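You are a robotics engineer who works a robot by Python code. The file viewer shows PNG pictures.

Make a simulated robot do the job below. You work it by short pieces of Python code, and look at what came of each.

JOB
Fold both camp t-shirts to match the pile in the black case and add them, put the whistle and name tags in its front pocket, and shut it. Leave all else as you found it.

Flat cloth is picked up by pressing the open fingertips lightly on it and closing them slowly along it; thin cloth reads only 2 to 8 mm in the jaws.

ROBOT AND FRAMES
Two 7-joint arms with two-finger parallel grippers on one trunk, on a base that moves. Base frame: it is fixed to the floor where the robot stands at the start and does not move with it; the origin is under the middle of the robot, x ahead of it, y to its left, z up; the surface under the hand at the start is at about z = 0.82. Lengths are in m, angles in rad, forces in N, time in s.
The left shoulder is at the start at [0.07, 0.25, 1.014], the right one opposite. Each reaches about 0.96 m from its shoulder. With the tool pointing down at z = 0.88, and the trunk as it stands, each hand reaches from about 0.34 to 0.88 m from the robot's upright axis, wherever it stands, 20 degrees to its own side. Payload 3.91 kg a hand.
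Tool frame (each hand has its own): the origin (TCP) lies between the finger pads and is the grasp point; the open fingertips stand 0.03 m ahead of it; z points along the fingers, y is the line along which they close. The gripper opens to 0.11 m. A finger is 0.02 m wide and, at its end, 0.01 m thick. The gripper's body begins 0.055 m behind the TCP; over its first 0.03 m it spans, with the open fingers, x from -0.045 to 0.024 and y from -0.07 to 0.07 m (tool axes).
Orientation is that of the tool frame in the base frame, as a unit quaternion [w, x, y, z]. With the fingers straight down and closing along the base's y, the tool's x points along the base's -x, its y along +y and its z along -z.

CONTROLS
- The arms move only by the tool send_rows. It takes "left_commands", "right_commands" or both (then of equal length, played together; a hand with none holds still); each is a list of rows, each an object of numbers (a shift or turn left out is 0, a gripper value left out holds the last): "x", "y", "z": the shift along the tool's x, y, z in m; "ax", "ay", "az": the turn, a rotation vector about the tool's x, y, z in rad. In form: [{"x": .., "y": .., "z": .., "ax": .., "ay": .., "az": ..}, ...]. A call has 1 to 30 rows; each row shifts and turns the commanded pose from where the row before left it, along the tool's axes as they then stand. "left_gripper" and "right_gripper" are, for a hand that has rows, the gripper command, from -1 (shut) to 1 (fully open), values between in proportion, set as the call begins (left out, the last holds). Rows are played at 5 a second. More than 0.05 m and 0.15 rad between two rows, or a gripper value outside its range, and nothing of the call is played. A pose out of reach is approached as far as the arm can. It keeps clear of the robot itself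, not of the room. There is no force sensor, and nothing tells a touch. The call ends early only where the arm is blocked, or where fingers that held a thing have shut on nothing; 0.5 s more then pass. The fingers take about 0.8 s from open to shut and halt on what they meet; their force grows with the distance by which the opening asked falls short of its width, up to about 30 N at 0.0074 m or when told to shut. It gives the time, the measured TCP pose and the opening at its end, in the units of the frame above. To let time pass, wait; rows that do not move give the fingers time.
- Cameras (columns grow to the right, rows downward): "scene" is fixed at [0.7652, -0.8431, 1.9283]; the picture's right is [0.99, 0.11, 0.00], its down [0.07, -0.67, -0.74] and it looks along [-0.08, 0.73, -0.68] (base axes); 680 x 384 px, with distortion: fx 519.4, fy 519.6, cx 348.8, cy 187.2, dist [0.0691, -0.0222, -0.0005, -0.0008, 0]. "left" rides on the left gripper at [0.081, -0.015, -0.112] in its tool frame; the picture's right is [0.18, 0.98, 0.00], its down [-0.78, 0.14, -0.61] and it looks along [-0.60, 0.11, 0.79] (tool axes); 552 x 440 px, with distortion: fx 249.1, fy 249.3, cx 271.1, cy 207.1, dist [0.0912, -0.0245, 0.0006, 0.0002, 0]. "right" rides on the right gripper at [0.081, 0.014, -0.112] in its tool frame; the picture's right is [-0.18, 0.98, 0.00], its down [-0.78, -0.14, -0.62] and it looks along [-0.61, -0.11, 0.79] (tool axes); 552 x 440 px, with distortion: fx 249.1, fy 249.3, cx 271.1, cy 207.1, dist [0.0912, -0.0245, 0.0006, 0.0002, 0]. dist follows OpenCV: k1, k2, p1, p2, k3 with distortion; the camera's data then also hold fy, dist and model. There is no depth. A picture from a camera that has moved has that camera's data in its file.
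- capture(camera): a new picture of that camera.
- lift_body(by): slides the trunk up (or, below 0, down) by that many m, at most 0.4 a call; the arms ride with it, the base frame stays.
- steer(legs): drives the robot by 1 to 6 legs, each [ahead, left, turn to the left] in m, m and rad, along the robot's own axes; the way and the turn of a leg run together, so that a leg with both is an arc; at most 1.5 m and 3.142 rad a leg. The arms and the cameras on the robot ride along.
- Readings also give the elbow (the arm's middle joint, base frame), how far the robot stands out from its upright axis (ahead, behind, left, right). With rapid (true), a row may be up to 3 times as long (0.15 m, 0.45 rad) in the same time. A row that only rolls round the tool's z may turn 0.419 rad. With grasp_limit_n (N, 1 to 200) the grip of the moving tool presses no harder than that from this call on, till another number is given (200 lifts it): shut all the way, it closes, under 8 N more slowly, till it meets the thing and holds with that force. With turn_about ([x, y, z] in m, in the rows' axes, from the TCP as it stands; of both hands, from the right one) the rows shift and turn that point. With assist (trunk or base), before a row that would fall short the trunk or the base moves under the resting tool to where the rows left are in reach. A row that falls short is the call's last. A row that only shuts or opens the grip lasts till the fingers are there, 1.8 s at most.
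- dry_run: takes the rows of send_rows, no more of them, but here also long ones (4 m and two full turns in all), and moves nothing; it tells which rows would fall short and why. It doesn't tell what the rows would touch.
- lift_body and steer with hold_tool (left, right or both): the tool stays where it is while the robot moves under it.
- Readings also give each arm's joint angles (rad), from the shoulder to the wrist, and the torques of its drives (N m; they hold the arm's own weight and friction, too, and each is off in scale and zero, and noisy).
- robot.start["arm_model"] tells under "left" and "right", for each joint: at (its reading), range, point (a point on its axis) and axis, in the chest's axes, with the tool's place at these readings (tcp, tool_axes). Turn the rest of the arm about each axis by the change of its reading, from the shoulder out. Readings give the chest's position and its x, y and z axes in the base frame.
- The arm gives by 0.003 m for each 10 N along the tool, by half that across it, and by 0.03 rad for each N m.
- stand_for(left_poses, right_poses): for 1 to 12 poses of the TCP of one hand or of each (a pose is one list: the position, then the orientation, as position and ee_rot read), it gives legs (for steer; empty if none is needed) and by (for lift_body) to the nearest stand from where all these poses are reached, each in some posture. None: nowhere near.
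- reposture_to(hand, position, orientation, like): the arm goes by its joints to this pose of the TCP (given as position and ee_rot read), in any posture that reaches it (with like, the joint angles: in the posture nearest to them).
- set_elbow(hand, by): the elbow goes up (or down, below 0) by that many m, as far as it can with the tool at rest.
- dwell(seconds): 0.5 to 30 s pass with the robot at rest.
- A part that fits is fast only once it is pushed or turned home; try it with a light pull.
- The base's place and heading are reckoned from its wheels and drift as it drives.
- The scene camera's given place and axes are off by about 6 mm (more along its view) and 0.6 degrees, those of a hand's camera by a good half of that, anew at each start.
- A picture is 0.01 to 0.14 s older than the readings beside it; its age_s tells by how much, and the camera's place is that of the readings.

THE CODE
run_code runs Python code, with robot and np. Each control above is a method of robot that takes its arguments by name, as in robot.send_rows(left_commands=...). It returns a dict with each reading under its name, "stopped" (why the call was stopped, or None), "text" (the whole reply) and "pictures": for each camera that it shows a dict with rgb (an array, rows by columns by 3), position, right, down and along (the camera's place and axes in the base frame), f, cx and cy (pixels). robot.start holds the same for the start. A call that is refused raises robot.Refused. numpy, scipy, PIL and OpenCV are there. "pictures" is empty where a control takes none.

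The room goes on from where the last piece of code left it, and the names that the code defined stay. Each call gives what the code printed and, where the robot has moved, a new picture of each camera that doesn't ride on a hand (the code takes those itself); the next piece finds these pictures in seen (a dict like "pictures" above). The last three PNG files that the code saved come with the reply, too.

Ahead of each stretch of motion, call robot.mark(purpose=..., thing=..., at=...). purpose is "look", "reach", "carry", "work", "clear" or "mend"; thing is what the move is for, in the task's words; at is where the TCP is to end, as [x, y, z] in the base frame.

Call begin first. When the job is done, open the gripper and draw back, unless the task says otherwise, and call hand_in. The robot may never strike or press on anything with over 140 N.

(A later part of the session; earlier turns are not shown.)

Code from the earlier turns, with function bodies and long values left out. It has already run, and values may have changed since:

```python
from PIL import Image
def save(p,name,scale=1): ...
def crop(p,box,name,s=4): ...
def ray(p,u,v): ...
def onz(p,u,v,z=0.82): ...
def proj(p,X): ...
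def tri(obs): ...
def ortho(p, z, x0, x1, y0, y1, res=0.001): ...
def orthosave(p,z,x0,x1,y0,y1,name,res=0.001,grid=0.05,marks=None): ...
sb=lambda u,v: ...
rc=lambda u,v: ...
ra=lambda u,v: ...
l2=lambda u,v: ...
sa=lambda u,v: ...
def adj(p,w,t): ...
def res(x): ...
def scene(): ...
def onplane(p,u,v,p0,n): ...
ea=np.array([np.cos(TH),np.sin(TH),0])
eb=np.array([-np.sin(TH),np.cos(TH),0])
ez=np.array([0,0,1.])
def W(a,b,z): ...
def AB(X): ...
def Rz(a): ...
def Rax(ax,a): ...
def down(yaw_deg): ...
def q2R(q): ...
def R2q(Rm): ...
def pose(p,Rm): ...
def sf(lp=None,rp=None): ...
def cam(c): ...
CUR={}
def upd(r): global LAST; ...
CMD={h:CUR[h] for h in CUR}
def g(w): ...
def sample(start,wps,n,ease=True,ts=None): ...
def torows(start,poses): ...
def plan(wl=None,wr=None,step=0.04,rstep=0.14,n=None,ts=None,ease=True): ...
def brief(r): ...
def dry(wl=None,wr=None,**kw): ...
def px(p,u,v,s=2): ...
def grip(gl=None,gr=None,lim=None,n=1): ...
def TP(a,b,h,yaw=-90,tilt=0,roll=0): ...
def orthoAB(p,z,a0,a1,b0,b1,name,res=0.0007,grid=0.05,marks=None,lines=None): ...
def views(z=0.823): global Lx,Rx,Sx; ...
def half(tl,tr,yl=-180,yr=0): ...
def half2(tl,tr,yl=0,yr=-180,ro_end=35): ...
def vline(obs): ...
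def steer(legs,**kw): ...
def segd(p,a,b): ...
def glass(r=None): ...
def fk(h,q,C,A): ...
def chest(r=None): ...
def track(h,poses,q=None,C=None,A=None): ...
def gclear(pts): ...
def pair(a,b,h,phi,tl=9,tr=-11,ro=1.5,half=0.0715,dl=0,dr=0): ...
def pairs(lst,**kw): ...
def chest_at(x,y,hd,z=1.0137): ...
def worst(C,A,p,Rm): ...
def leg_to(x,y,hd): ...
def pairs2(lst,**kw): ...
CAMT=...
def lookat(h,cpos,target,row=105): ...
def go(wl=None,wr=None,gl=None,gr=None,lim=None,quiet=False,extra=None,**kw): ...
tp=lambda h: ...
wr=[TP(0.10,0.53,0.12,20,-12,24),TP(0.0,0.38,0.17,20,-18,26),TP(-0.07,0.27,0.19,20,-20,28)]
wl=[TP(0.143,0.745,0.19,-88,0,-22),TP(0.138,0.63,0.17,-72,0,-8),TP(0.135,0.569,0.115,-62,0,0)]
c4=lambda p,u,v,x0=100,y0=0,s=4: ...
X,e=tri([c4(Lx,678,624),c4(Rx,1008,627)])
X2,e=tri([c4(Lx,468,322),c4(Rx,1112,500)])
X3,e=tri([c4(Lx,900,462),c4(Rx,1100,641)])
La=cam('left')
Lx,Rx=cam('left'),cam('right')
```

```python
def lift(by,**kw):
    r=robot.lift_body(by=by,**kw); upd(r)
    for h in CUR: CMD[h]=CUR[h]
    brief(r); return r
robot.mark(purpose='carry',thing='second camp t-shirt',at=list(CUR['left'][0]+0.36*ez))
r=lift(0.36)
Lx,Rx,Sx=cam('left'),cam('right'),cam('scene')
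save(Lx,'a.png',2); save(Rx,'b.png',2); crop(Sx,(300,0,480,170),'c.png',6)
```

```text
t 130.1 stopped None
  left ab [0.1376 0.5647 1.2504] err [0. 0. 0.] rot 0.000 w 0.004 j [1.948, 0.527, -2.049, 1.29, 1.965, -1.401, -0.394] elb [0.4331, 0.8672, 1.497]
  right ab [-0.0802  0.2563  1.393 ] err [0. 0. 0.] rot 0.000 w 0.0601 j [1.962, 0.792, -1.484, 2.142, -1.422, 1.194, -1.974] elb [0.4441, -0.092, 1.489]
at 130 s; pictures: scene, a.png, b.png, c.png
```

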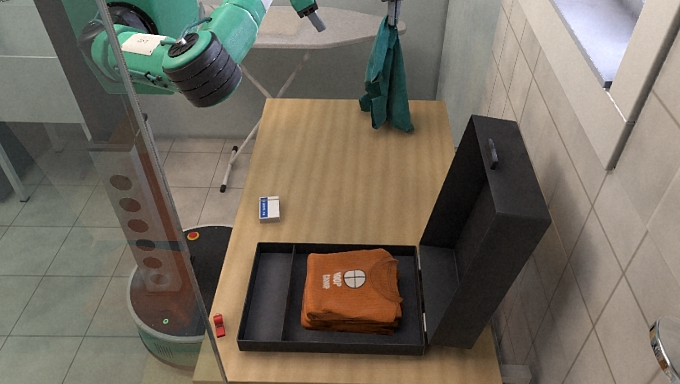

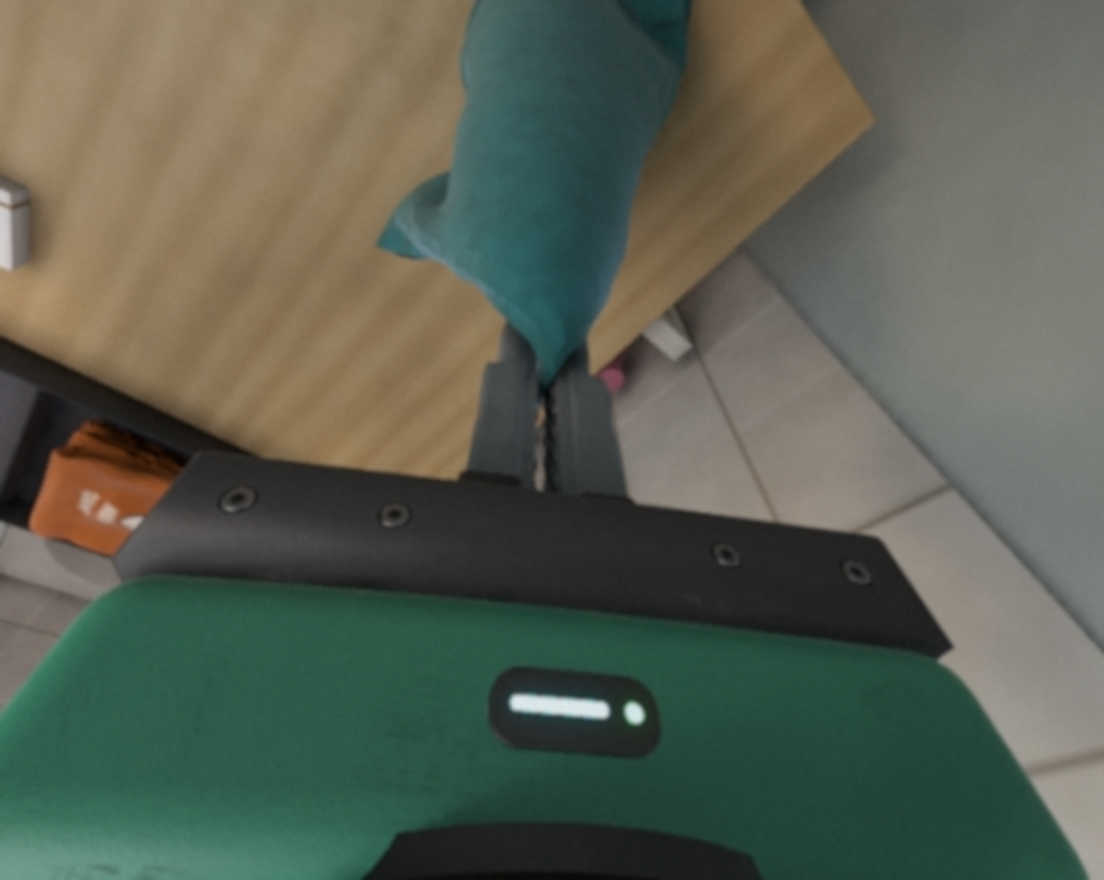

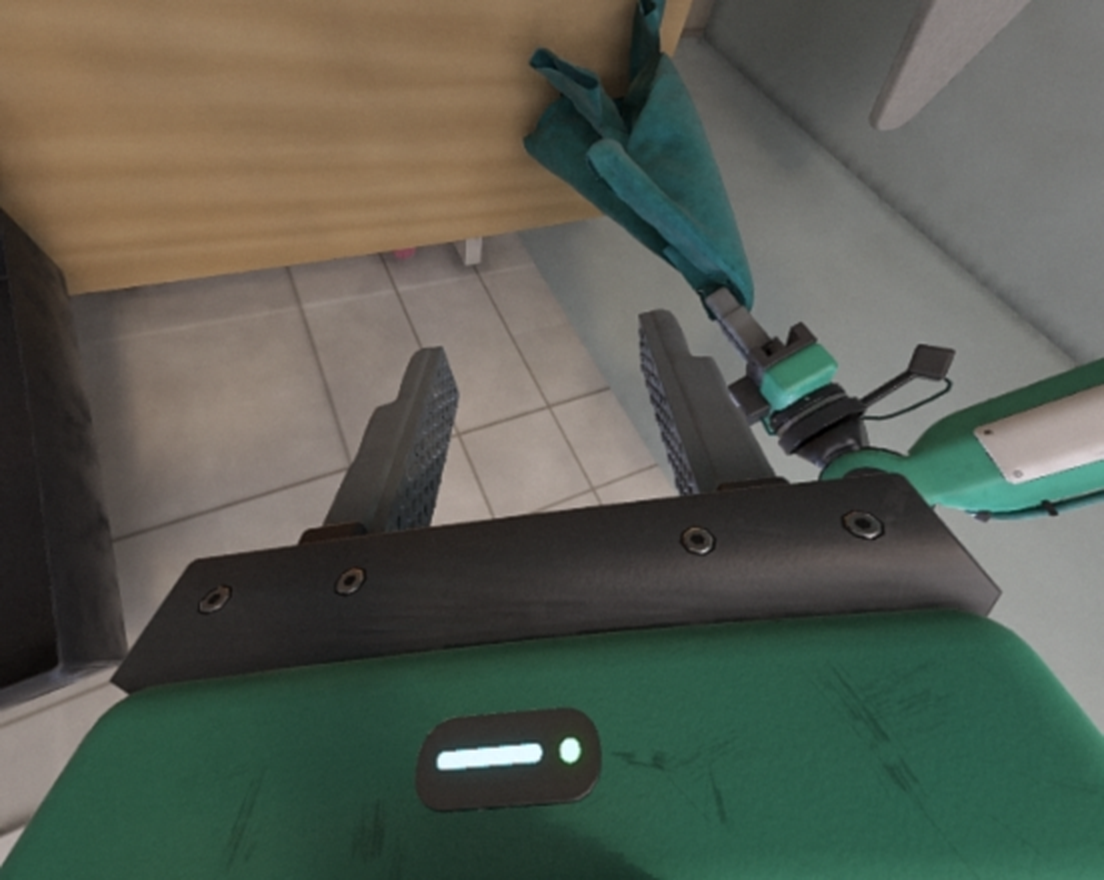

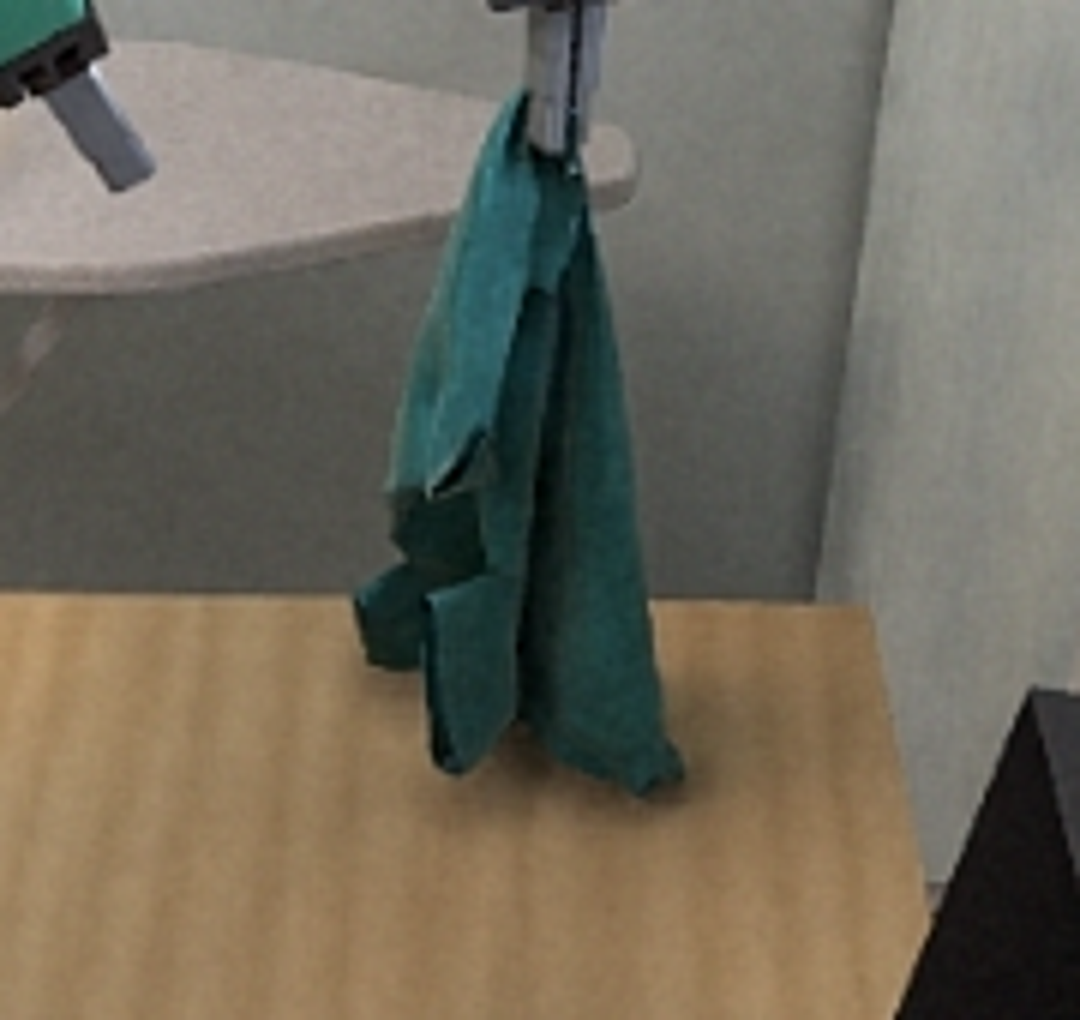

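```python
pr=lookat('right',W(-0.16,-0.02,1.25),W(0.0,0.38,1.14),row=120)
print(AB(pr[0]),pr[1][:,2])
wl=[TP(0.09,0.52,0.54,-60),TP(0.0,0.38,0.60,-60)]
wr=[TP(-0.12,0.14,0.52,35,-22,45),pr]
C,A=chest(); print([round(float(worst(C,A,*p)),3) for p in wr])
dry(wl,wr)
```

```text
[-0.1026  0.1063  1.2571] [ 0.1974  0.8168 -0.5422]
[0.234, 0.202]
12 rows: right hand would fall short: row 9, 10, 11, 12 (row 9: joint 7 at its end (1 is at the shoulder); short by 0.016 m and 0.105 rad; another posture of the arm reaches the last pose; with assist the robot looks for a place from which the rows are in reach)
at 132 s; pictures: scene
```

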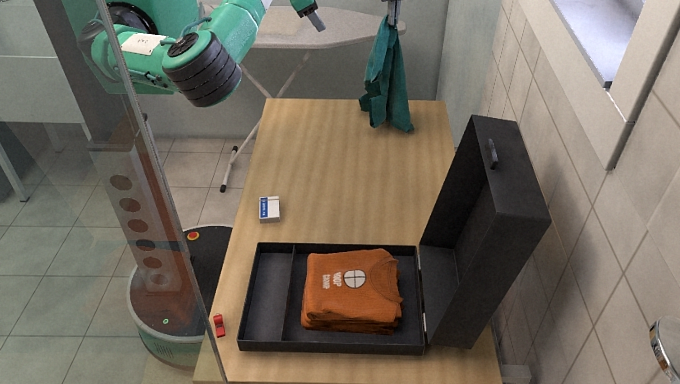

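```python
def lookat2(h,cpos,target,row=105,roll=0):
    p,Rm=lookat(h,cpos,target,row); d=np.array(target)-cpos; Rm=Rax(d,np.radians(roll))@Rm
    return (cpos-Rm@CAMT[h][0],Rm)
for ro in(-90,90):
    pr=lookat2('right',W(-0.2,0.02,1.25),W(0.0,0.38,1.16),row=115,roll=ro)
    print(ro,AB(pr[0]),pr[1][:,2],pr[1][:,0]); wr=[pr]; print(round(float(worst(C,A,*pr)),3)); dry(wl,wr); o=track('right',plan(wl,wr)[0]['right']); print(o[-1][0].round(2),o[-1][1][3].round(2))
```

```text
-90 [-0.1748  0.1549  1.2285] [ 0.6558  0.7109 -0.254 ] [ 0.7467 -0.6603  0.0802]
0.188
20 rows: right hand would fall short: row 9, 10, 11, 12, 13, 14, 15, 16, 17, 18, 19, 20 (row 9: joint 4 at its end (1 is at the shoulder); short by 0.007 m and 0.052 rad; the last pose is in reach with the trunk moved by 0.1 m; with assist the robot looks for a place from which the rows are in reach)
[ 0.63  1.49 -1.16  2.51 -2.86  0.58 -3.  ] [ 0.22 -0.24  1.34]
90 [-0.1002  0.1101  1.2152] [ 0.1173  0.9813 -0.1526] [-0.9909  0.1259  0.0482]
0.18
10 rows: every row is in reach
[ 0.63  1.33 -0.89  2.09 -0.4   0.67 -3.  ] [ 0.26 -0.22  1.29]
at 132 s; pictures: scene
```

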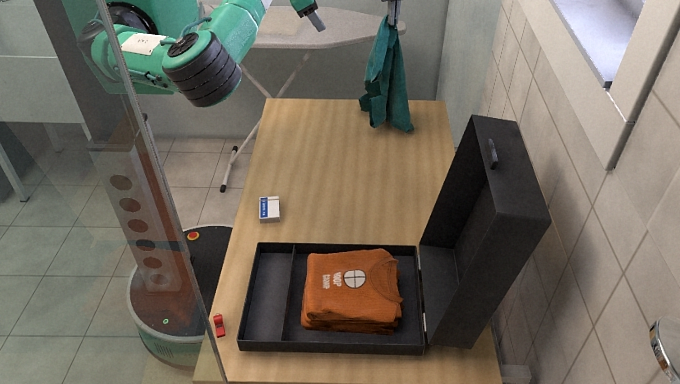

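```python
robot.mark(purpose='carry',thing='second camp t-shirt',at=list(wl[-1][0]))
r=go(wl,wr,n=14); print(glass())
def upright(p,name,s=2.5,k=None):
    # turn the picture so that up in the room is up
    up=np.array([p['right'][2],p['down'][2]]); ang=np.degrees(np.arctan2(up[0],-up[1])); k=int(round(ang/90))%4 if k is None else k
    im=Image.fromarray(np.rot90(p['rgb'],k)); im.resize((int(im.width*s),int(im.height*s)),Image.BICUBIC).save(name)
    H,Wd=p['rgb'].shape[:2]
    def back(u,v):
        u=(u+.5)/s-.5; v=(v+.5)/s-.5
        return (p,)+[(u,v),(Wd-1-v,u),(Wd-1-u,H-1-v),(v,H-1-u)][k]
    return back
robot.dwell(seconds=0.5)
Lx,Rx,Sx=cam('left'),cam('right'),cam('scene')
save(Lx,'a.png',2); bR=upright(Rx,'b.png'); crop(Sx,(270,0,430,200),'c.png',6)
```

```text
t 136.4 stopped None
  left ab [-0.0012  0.3793  1.4501] err [-0.0012 -0.0008  0.0001] rot 0.001 w 0.004 j [2.262, 0.319, -1.864, 1.457, 2.218, -1.606, 0.007] elb [0.4071, 0.786, 1.6159]
  right ab [-0.1004  0.1113  1.2156] err [-0.0003  0.0012  0.0004] rot 0.002 w 0.0601 j [0.482, 1.293, -0.714, 2.101, -0.494, 0.681, -2.995] elb [0.251, -0.217, 1.273]
0.216
at 137 s; pictures: scene, a.png, b.png, c.png
```

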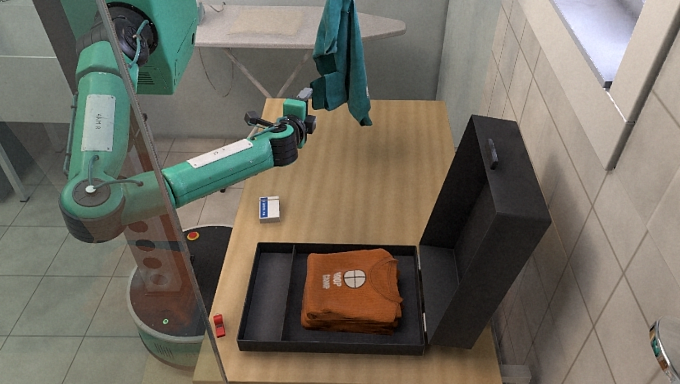

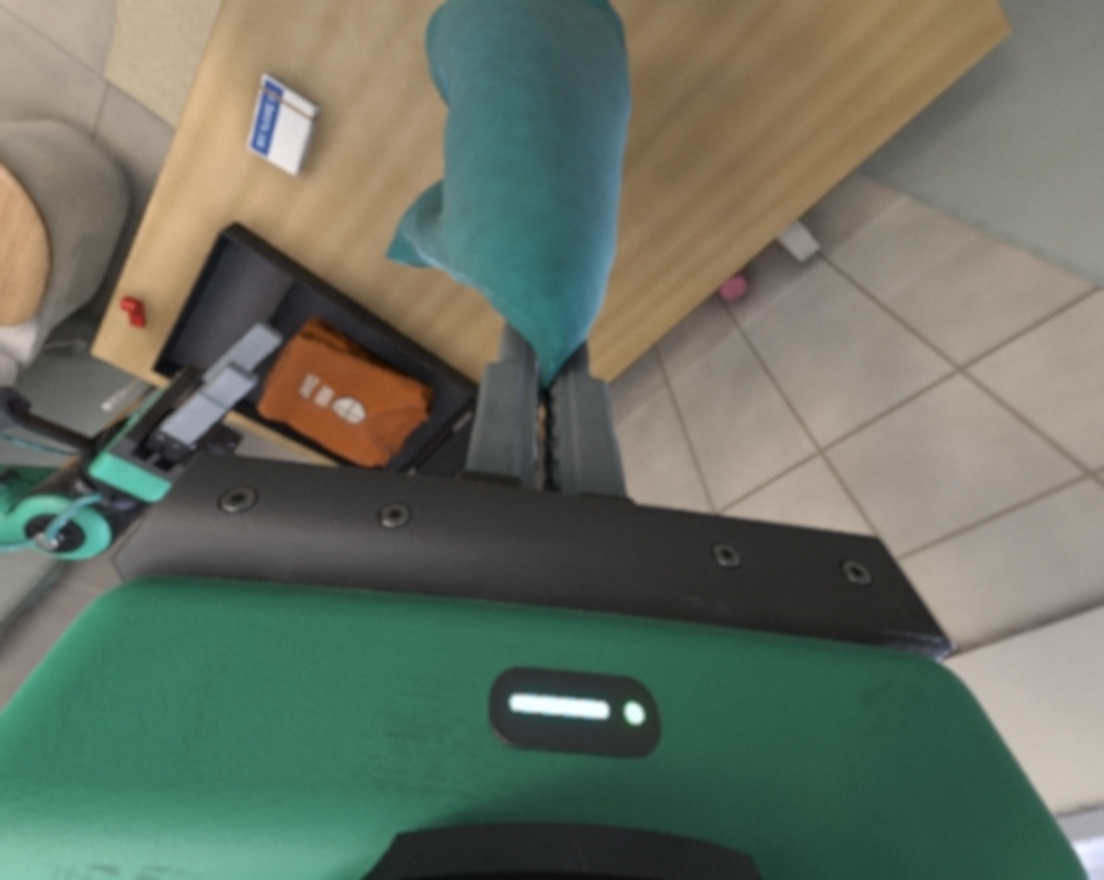

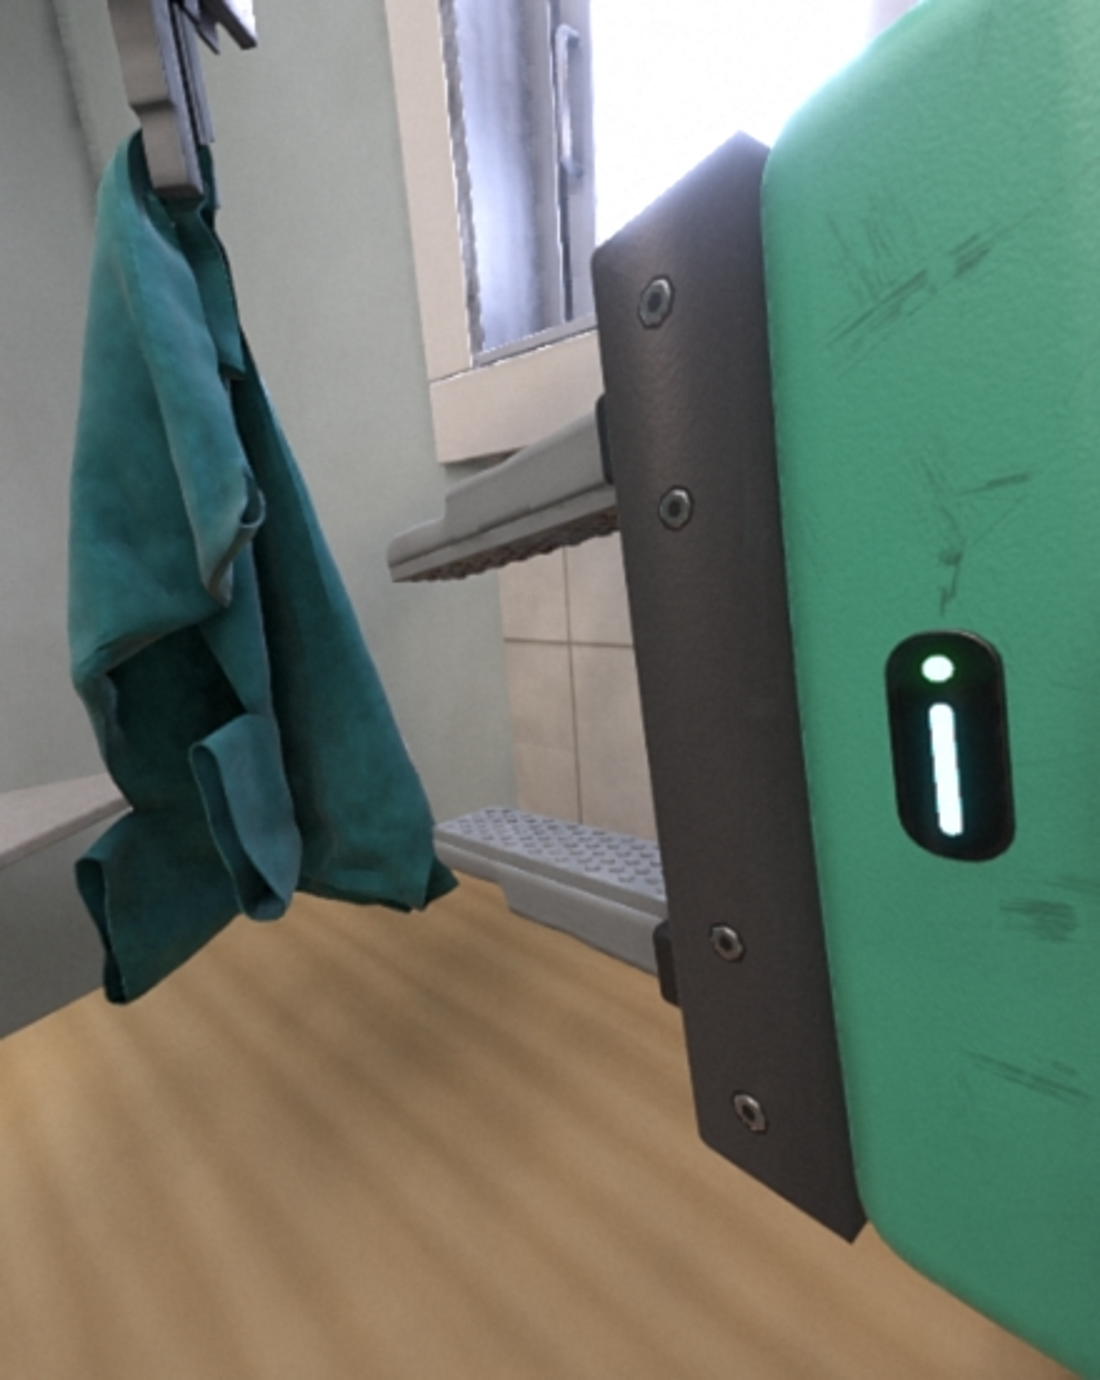

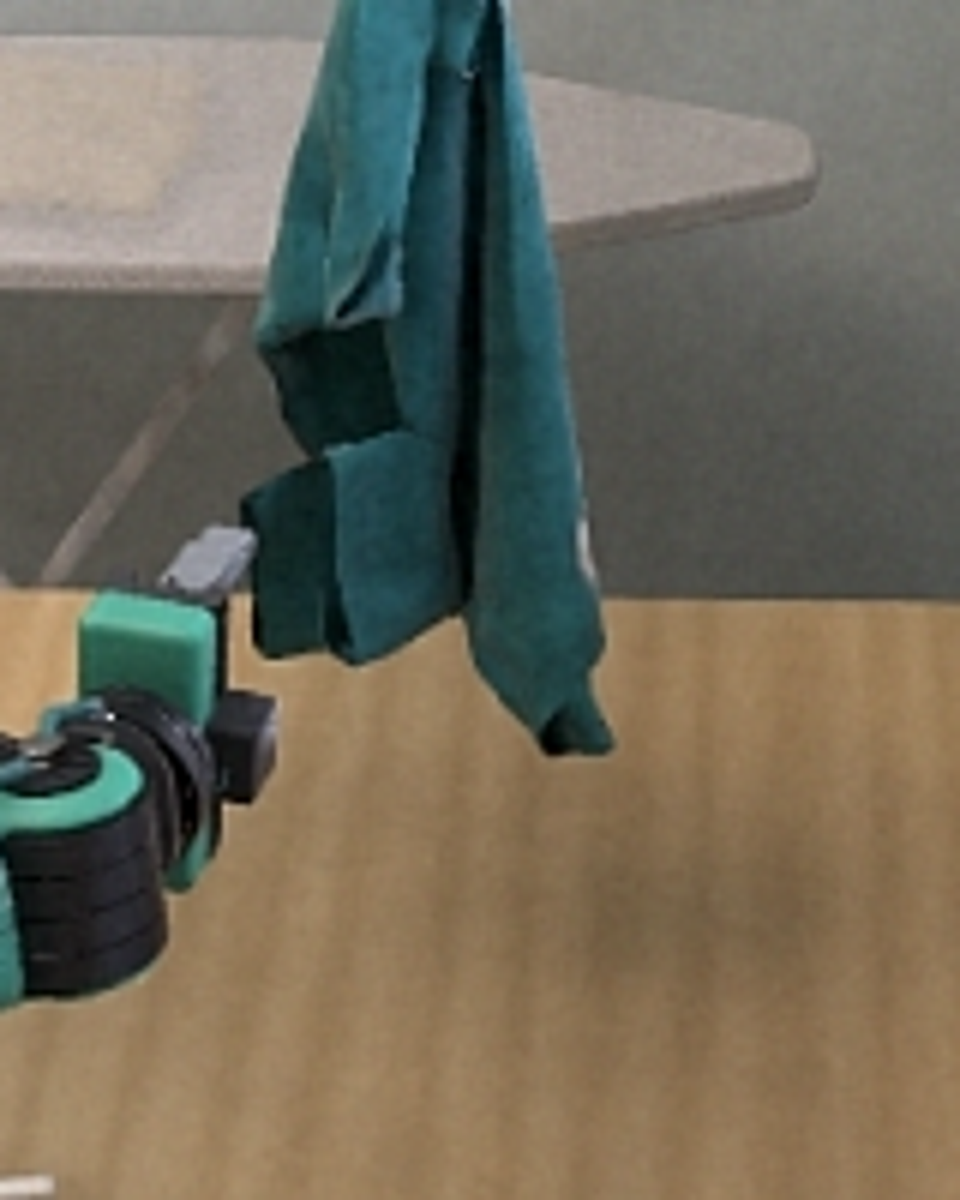

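```python
sc=lambda u,v,x0=270,y0=0,s=6:(Sx,x0+(u+.5)/s-.5,y0+(v+.5)/s-.5)
for nm,a,b in[('A top',(193,745),(330,452)),('A bottom',(255,918),(348,663)),('A bot2',(283,912),(365,663)),('A root top',(268,714),(403,430)),('A root bot',(297,885),(465,608)),('B top',(77,860),(243,497)),('B bot',(118,1002),(260,657)),('collar',(457,884),(612,750)),('collar2',(420,910),(548,755)),('hem corner',(210,592),(328,325))]:
    X,e=tri([bR(*a),sc(*b)]); print(nm,AB(X),e)
```

```text
A top [-0.0692  0.3596  1.1585] [0.0018, 0.0018]
A bottom [-0.0631  0.3409  1.0557] [0.0015, 0.0015]
A bot2 [-0.0538  0.3297  1.0603] [0.0011, 0.0011]
A root top [-0.0323  0.3546  1.169 ] [0.0064, 0.0064]
A root bot [-0.0062  0.4079  1.0336] [0.0082, 0.0082]
B top [-0.1171  0.4104  1.1021] [0.0022, 0.0022]
B bot [-0.1141  0.4137  1.0079] [0.0006, 0.0006]
collar [0.0687 0.3235 1.0146] [0.0019, 0.0019]
collar2 [0.0369 0.3275 1.0094] [0.0008, 0.0008]
hem corner [-0.0631  0.3254  1.2393] [0.0058, 0.0058]
at 137 s; pictures: none, as the robot has not moved
```

```python
def toolR(z,xhint):
    z=np.array(z,float); z/=np.linalg.norm(z); x=np.array(xhint,float); x-=z*(x@z); x/=np.linalg.norm(x); return np.c_[x,np.cross(z,x),z]
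def V(a,b,z): return a*ea+b*eb+z*ez
def tipP(tip,Rm): return (np.array(tip)-0.03*Rm[:,2],Rm)
Rg=toolR(V(0.72,0.69,0.08),ez)
cA=W(-0.059,0.340,1.073)
pre=tipP(cA-0.06*Rg[:,2],Rg); fin=tipP(cA+0.025*Rg[:,2],Rg)
dry(None,[pre,fin]); o=track('right',plan(None,[pre,fin])[0]['right']); print(o[-1][0].round(2),o[-1][1][3].round(2),min(gclear(x[1]) for x in o))
```

```text
17 rows: every row is in reach
[ 0.09  0.39 -0.72  1.98  0.03 -0.13 -2.82] [0.21 0.02 1.  ] 0.2189441745720834
at 139 s; pictures: scene
```

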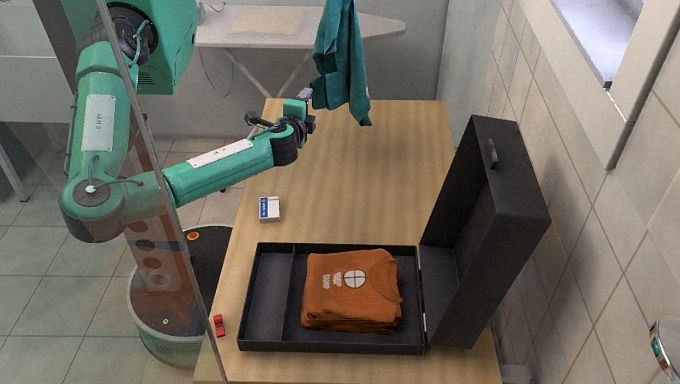

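```python
robot.mark(purpose='reach',thing='second camp t-shirt',at=list(fin[0]))
r=go(None,[pre],gr=0.05); print(glass())
R0,bR0=Rx,bR
Lx,Rx,Sx=cam('left'),cam('right'),cam('scene')
bR=upright(Rx,'b.png'); crop(Sx,(270,0,430,200),'c.png',6)
```

```text
t 142.7 stopped None
  left ab [-0.001   0.3804  1.45  ] err [-0.001   0.0004  0.    ] rot 0.002 w 0.004 j [2.26, 0.318, -1.864, 1.452, 2.218, -1.607, 0.005] elb [0.4078, 0.7851, 1.6158]
  right ab [-0.1238  0.2792  1.066 ] err [-0.0001  0.0012  0.0002] rot 0.006 w 0.0498 j [-0.108, 0.548, -0.641, 2.129, -0.36, -0.038, -2.431] elb [0.146, -0.0419, 1.0279]
0.421
at 143 s; pictures: scene, b.png, c.png
```

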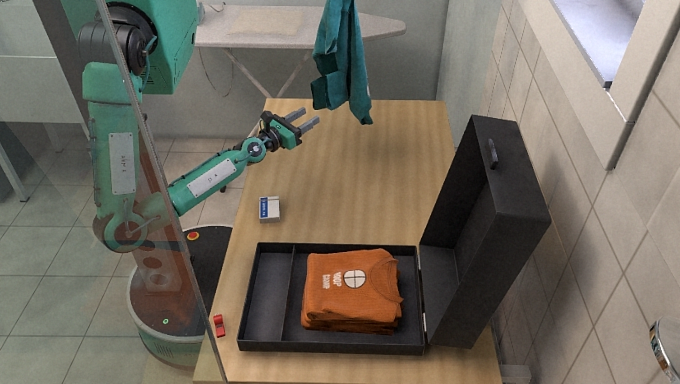

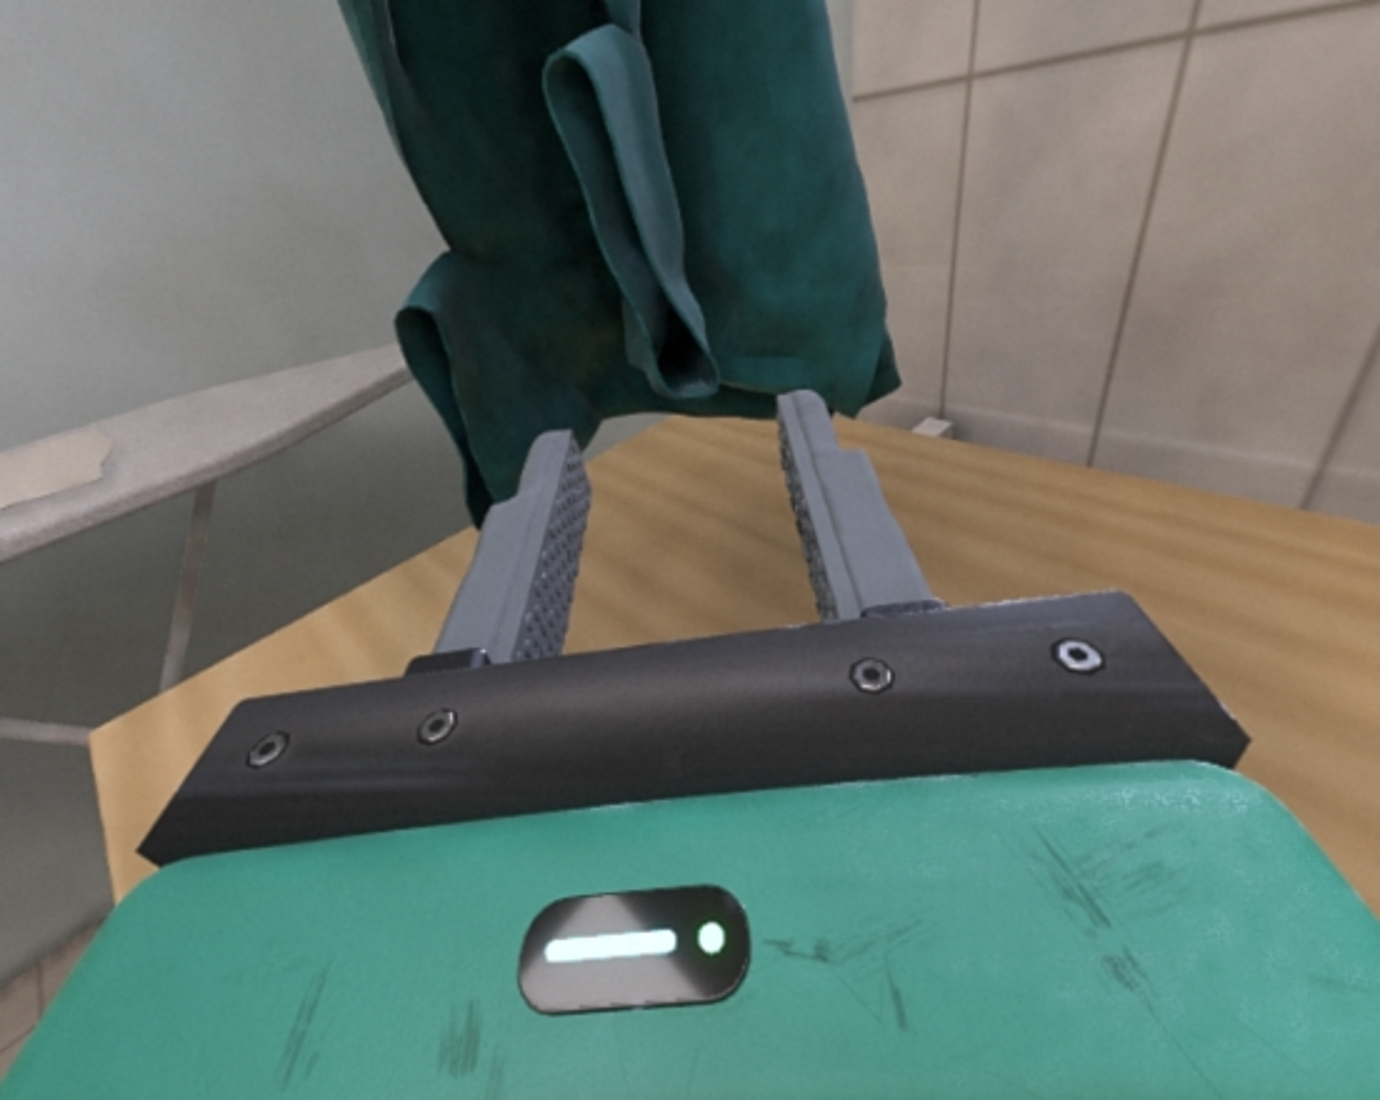

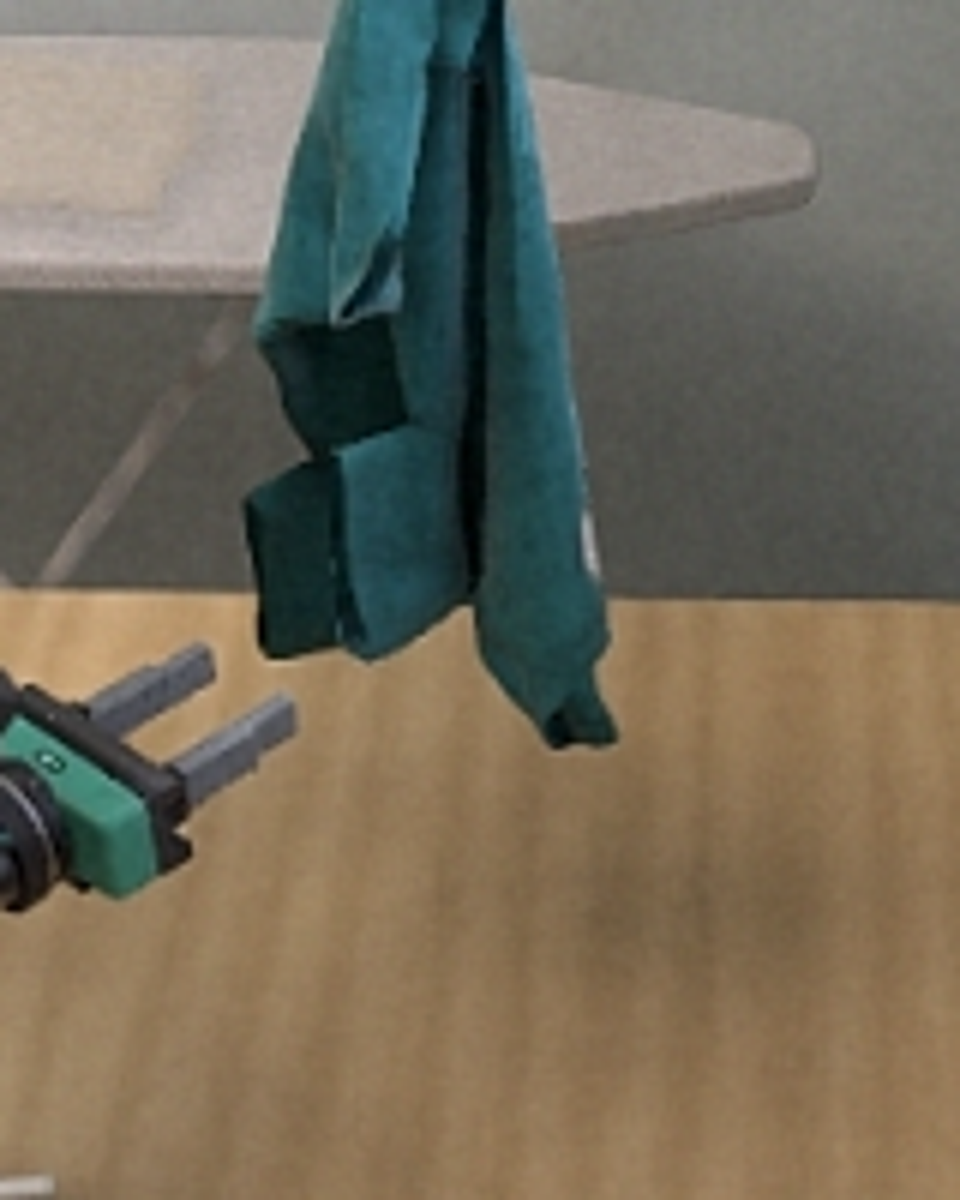

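```python
for nm,a,b in[('top',(546,66),(335,452)),('bot L',(668,397),(340,640)),('bot R',(714,388),(366,660)),('mid R',(660,280),(348,575))]:
    X,e=tri([bR(*a),sc(*b)]); print(nm,AB(X),e,'in tool',CUR['right'][1].T@(X-CUR['right'][0]))
```

```text
top [-0.0673  0.3699  1.1523] [0.0021, 0.0021] in tool [ 0.0776 -0.0259  0.1105]
bot L [-0.0667  0.3465  1.0589] [0.0039, 0.0039] in tool [-0.0143 -0.009   0.0869]
bot R [-0.0536  0.3353  1.0571] [0.0021, 0.0021] in tool [-0.0163  0.0081  0.0885]
mid R [-0.0611  0.3466  1.0962] [0.0041, 0.0041] in tool [ 0.0225 -0.0051  0.0941]
at 143 s; pictures: none, as the robot has not moved
```

```python
p,Rm=CMD['right']
r=go(None,[(p+Rm@np.array([-0.002,-0.001,0.082]),Rm)],n=6,quiet=True)
r=grip(gr=0,lim=30)
Lx,Rx,Sx=cam('left'),cam('right'),cam('scene')
bR=upright(Rx,'b.png',2); crop(Sx,(270,0,430,200),'c.png',6)
```

```text
t 145.5 stopped None
  left ab [-0.0009  0.3805  1.4499] err [-0.001   0.0005 -0.0001] rot 0.002 w 0.004 j [2.26, 0.318, -1.864, 1.454, 2.218, -1.607, 0.005] elb [0.4078, 0.7851, 1.6158]
  right ab [-0.0649  0.3367  1.0707] err [0.0003 0.0014 0.0003] rot 0.004 w 0.0026 j [0.108, 0.431, -0.763, 1.99, -0.358, -0.126, -2.407] elb [0.2181, 0.008, 1.0099]
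at 146 s; pictures: scene, b.png, c.png
```

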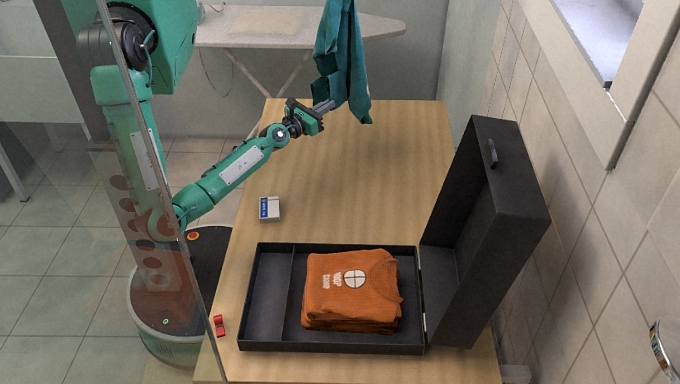

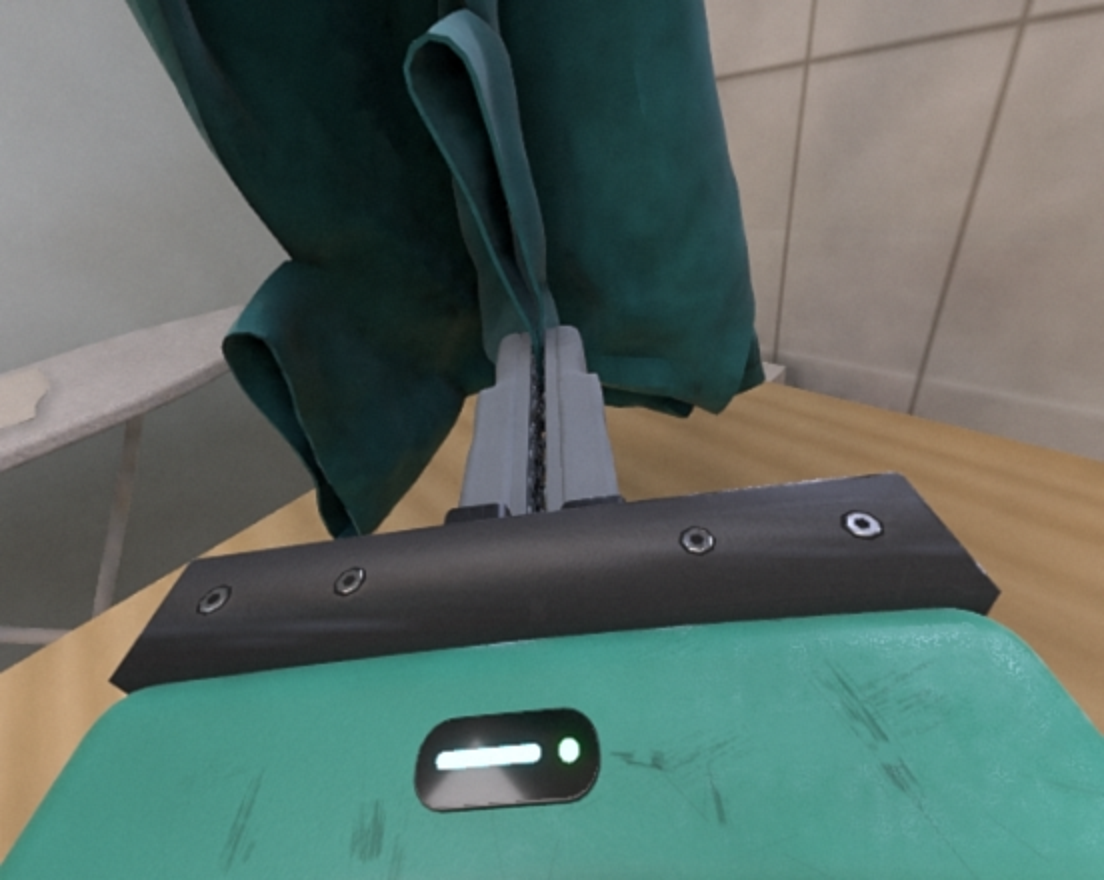

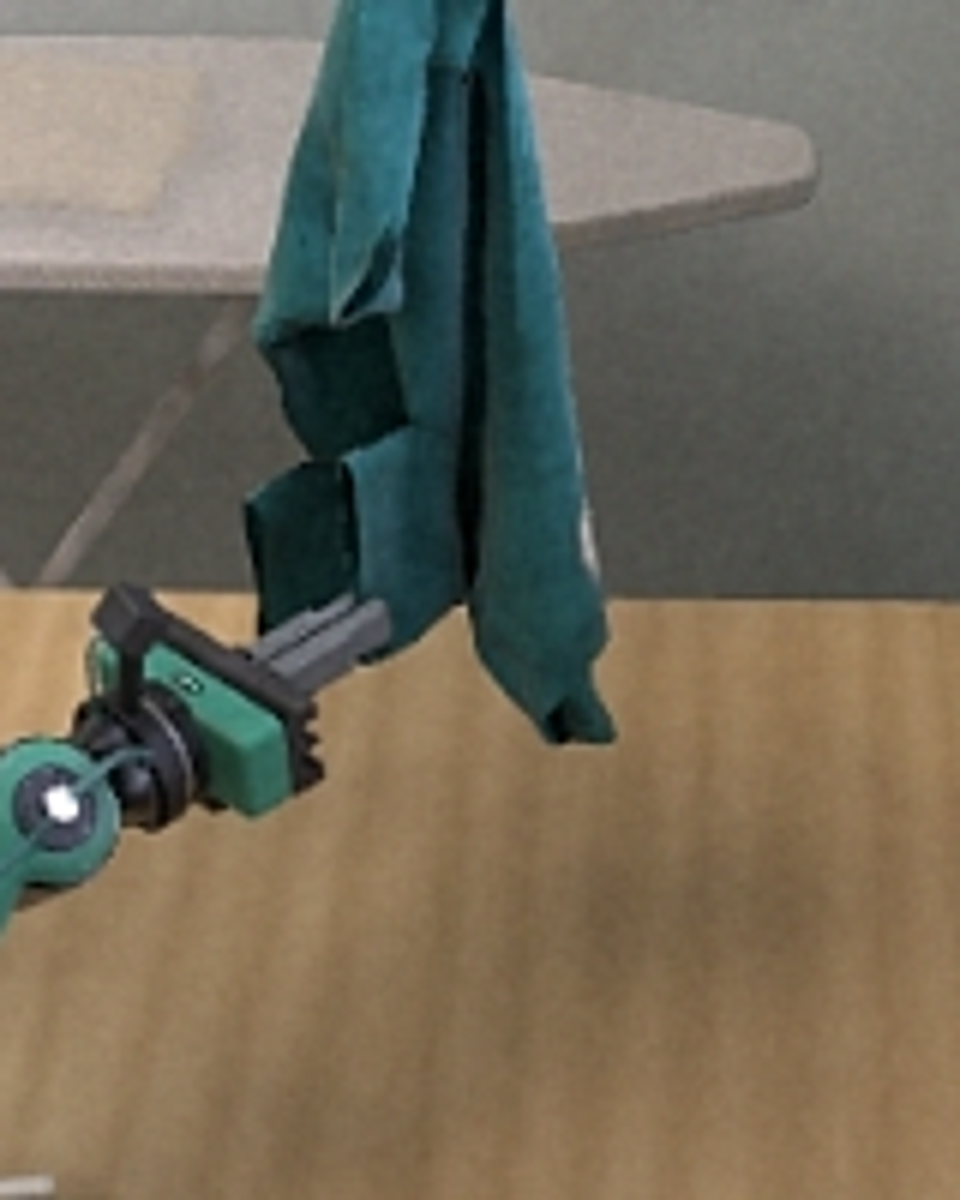

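```python
def AER(az,el,roll=0):
    az,el=np.radians([az,el]); z=V(np.cos(az)*np.cos(el),np.sin(az)*np.cos(el),np.sin(el)); x=V(-np.cos(az)*np.sin(el),-np.sin(az)*np.sin(el),np.cos(el))
    return Rax(z,np.radians(roll))@np.c_[x,np.cross(z,x),z]
def show(wl,wr,**kw):
    poses,rows=plan(wl,wr,**kw)
    for h in poses:
        o=track(h,poses[h]); k=[len(o)//3,2*len(o)//3,len(o)-1]
        for i in k: print(' ',h,o[i][0].round(2),'elb',o[i][1][3].round(2),'res %.3f'%o[i][2])
        if h=='right': print('  glass',round(min(gclear(x[1]) for x in o),3))
    dry(wl,wr,**kw)
wr=[tipP(W(-0.07,0.27,1.17),AER(48,-15,30)),tipP(W(-0.07,0.23,1.32),AER(50,-45,65)),tipP(W(-0.07,0.28,1.47),AER(45,-72,100))]
wl=[TP(0,0.52,0.56,-70,0,-12),TP(0,0.60,0.46,-80,0,-32),TP(-0.01,0.54,0.35,-90,0,-52)]
show(wl,wr,ts=np.array([1,2,3.]))
```

```text
left [ 2.17  0.76 -1.85  1.67  2.16 -1.5  -0.35] elb [0.35 0.94 1.54] res 0.000
  left [ 1.86  1.1  -1.81  1.76  2.25 -1.19 -0.9 ] elb [0.28 1.02 1.43] res 0.000
  left [ 1.59  1.09 -1.78  1.79  2.4  -0.91 -1.25] elb [0.29 1.02 1.37] res 0.000
  right [ 0.5   0.89 -0.84  2.39  0.46 -0.67 -2.04] elb [ 0.31 -0.13  1.15] res 0.000
  right [ 1.29  0.68 -0.72  2.22  1.4  -1.69 -1.33] elb [ 0.48 -0.06  1.3 ] res 0.000
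  right [ 1.72  0.4  -0.88  1.79  1.69 -2.01 -0.74] elb [0.53 0.05 1.44] res 0.000
  glass 0.215
21 rows: every row is in reach
at 146 s; pictures: scene
```

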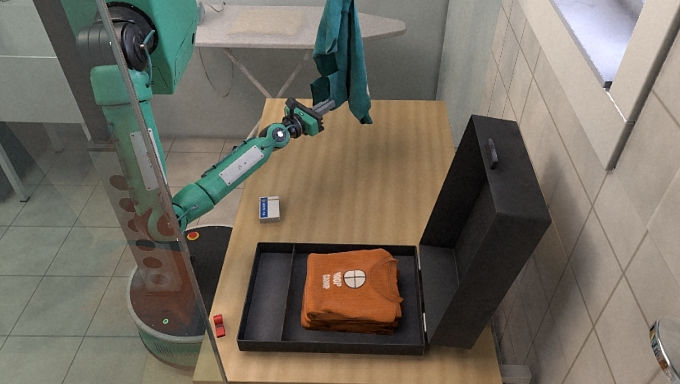

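```python
wr[-1]=tipP(W(-0.07,0.28,1.47),AER(45,-64,100))
robot.mark(purpose='work',thing='second camp t-shirt',at=list(wr[-1][0]))
r=go(wl,wr,ts=np.array([1,2,3.])); print(glass())
Lx,Rx,Sx=cam('left'),cam('right'),cam('scene')
bL=upright(Lx,'a.png',2); bR=upright(Rx,'b.png',2,0); crop(Sx,(250,0,430,200),'c.png',6)
```

```text
t 150.8 stopped None
  left ab [-0.0114  0.5657  1.19  ] err [-0.0016  0.002   0.0015] rot 0.012 w 0.004 j [1.604, 1.107, -1.787, 1.812, 2.414, -0.897, -1.258] elb [0.285, 1.0191, 1.3769]
  right ab [-0.0812  0.2762  1.4959] err [-0.0023  0.0054 -0.0011] rot 0.005 w 0.0026 j [1.817, 0.525, -1.019, 1.901, 1.728, -1.759, -0.737] elb [0.5071, -0.0021, 1.4711]
0.327
at 151 s; pictures: scene, a.png, b.png, c.png
```

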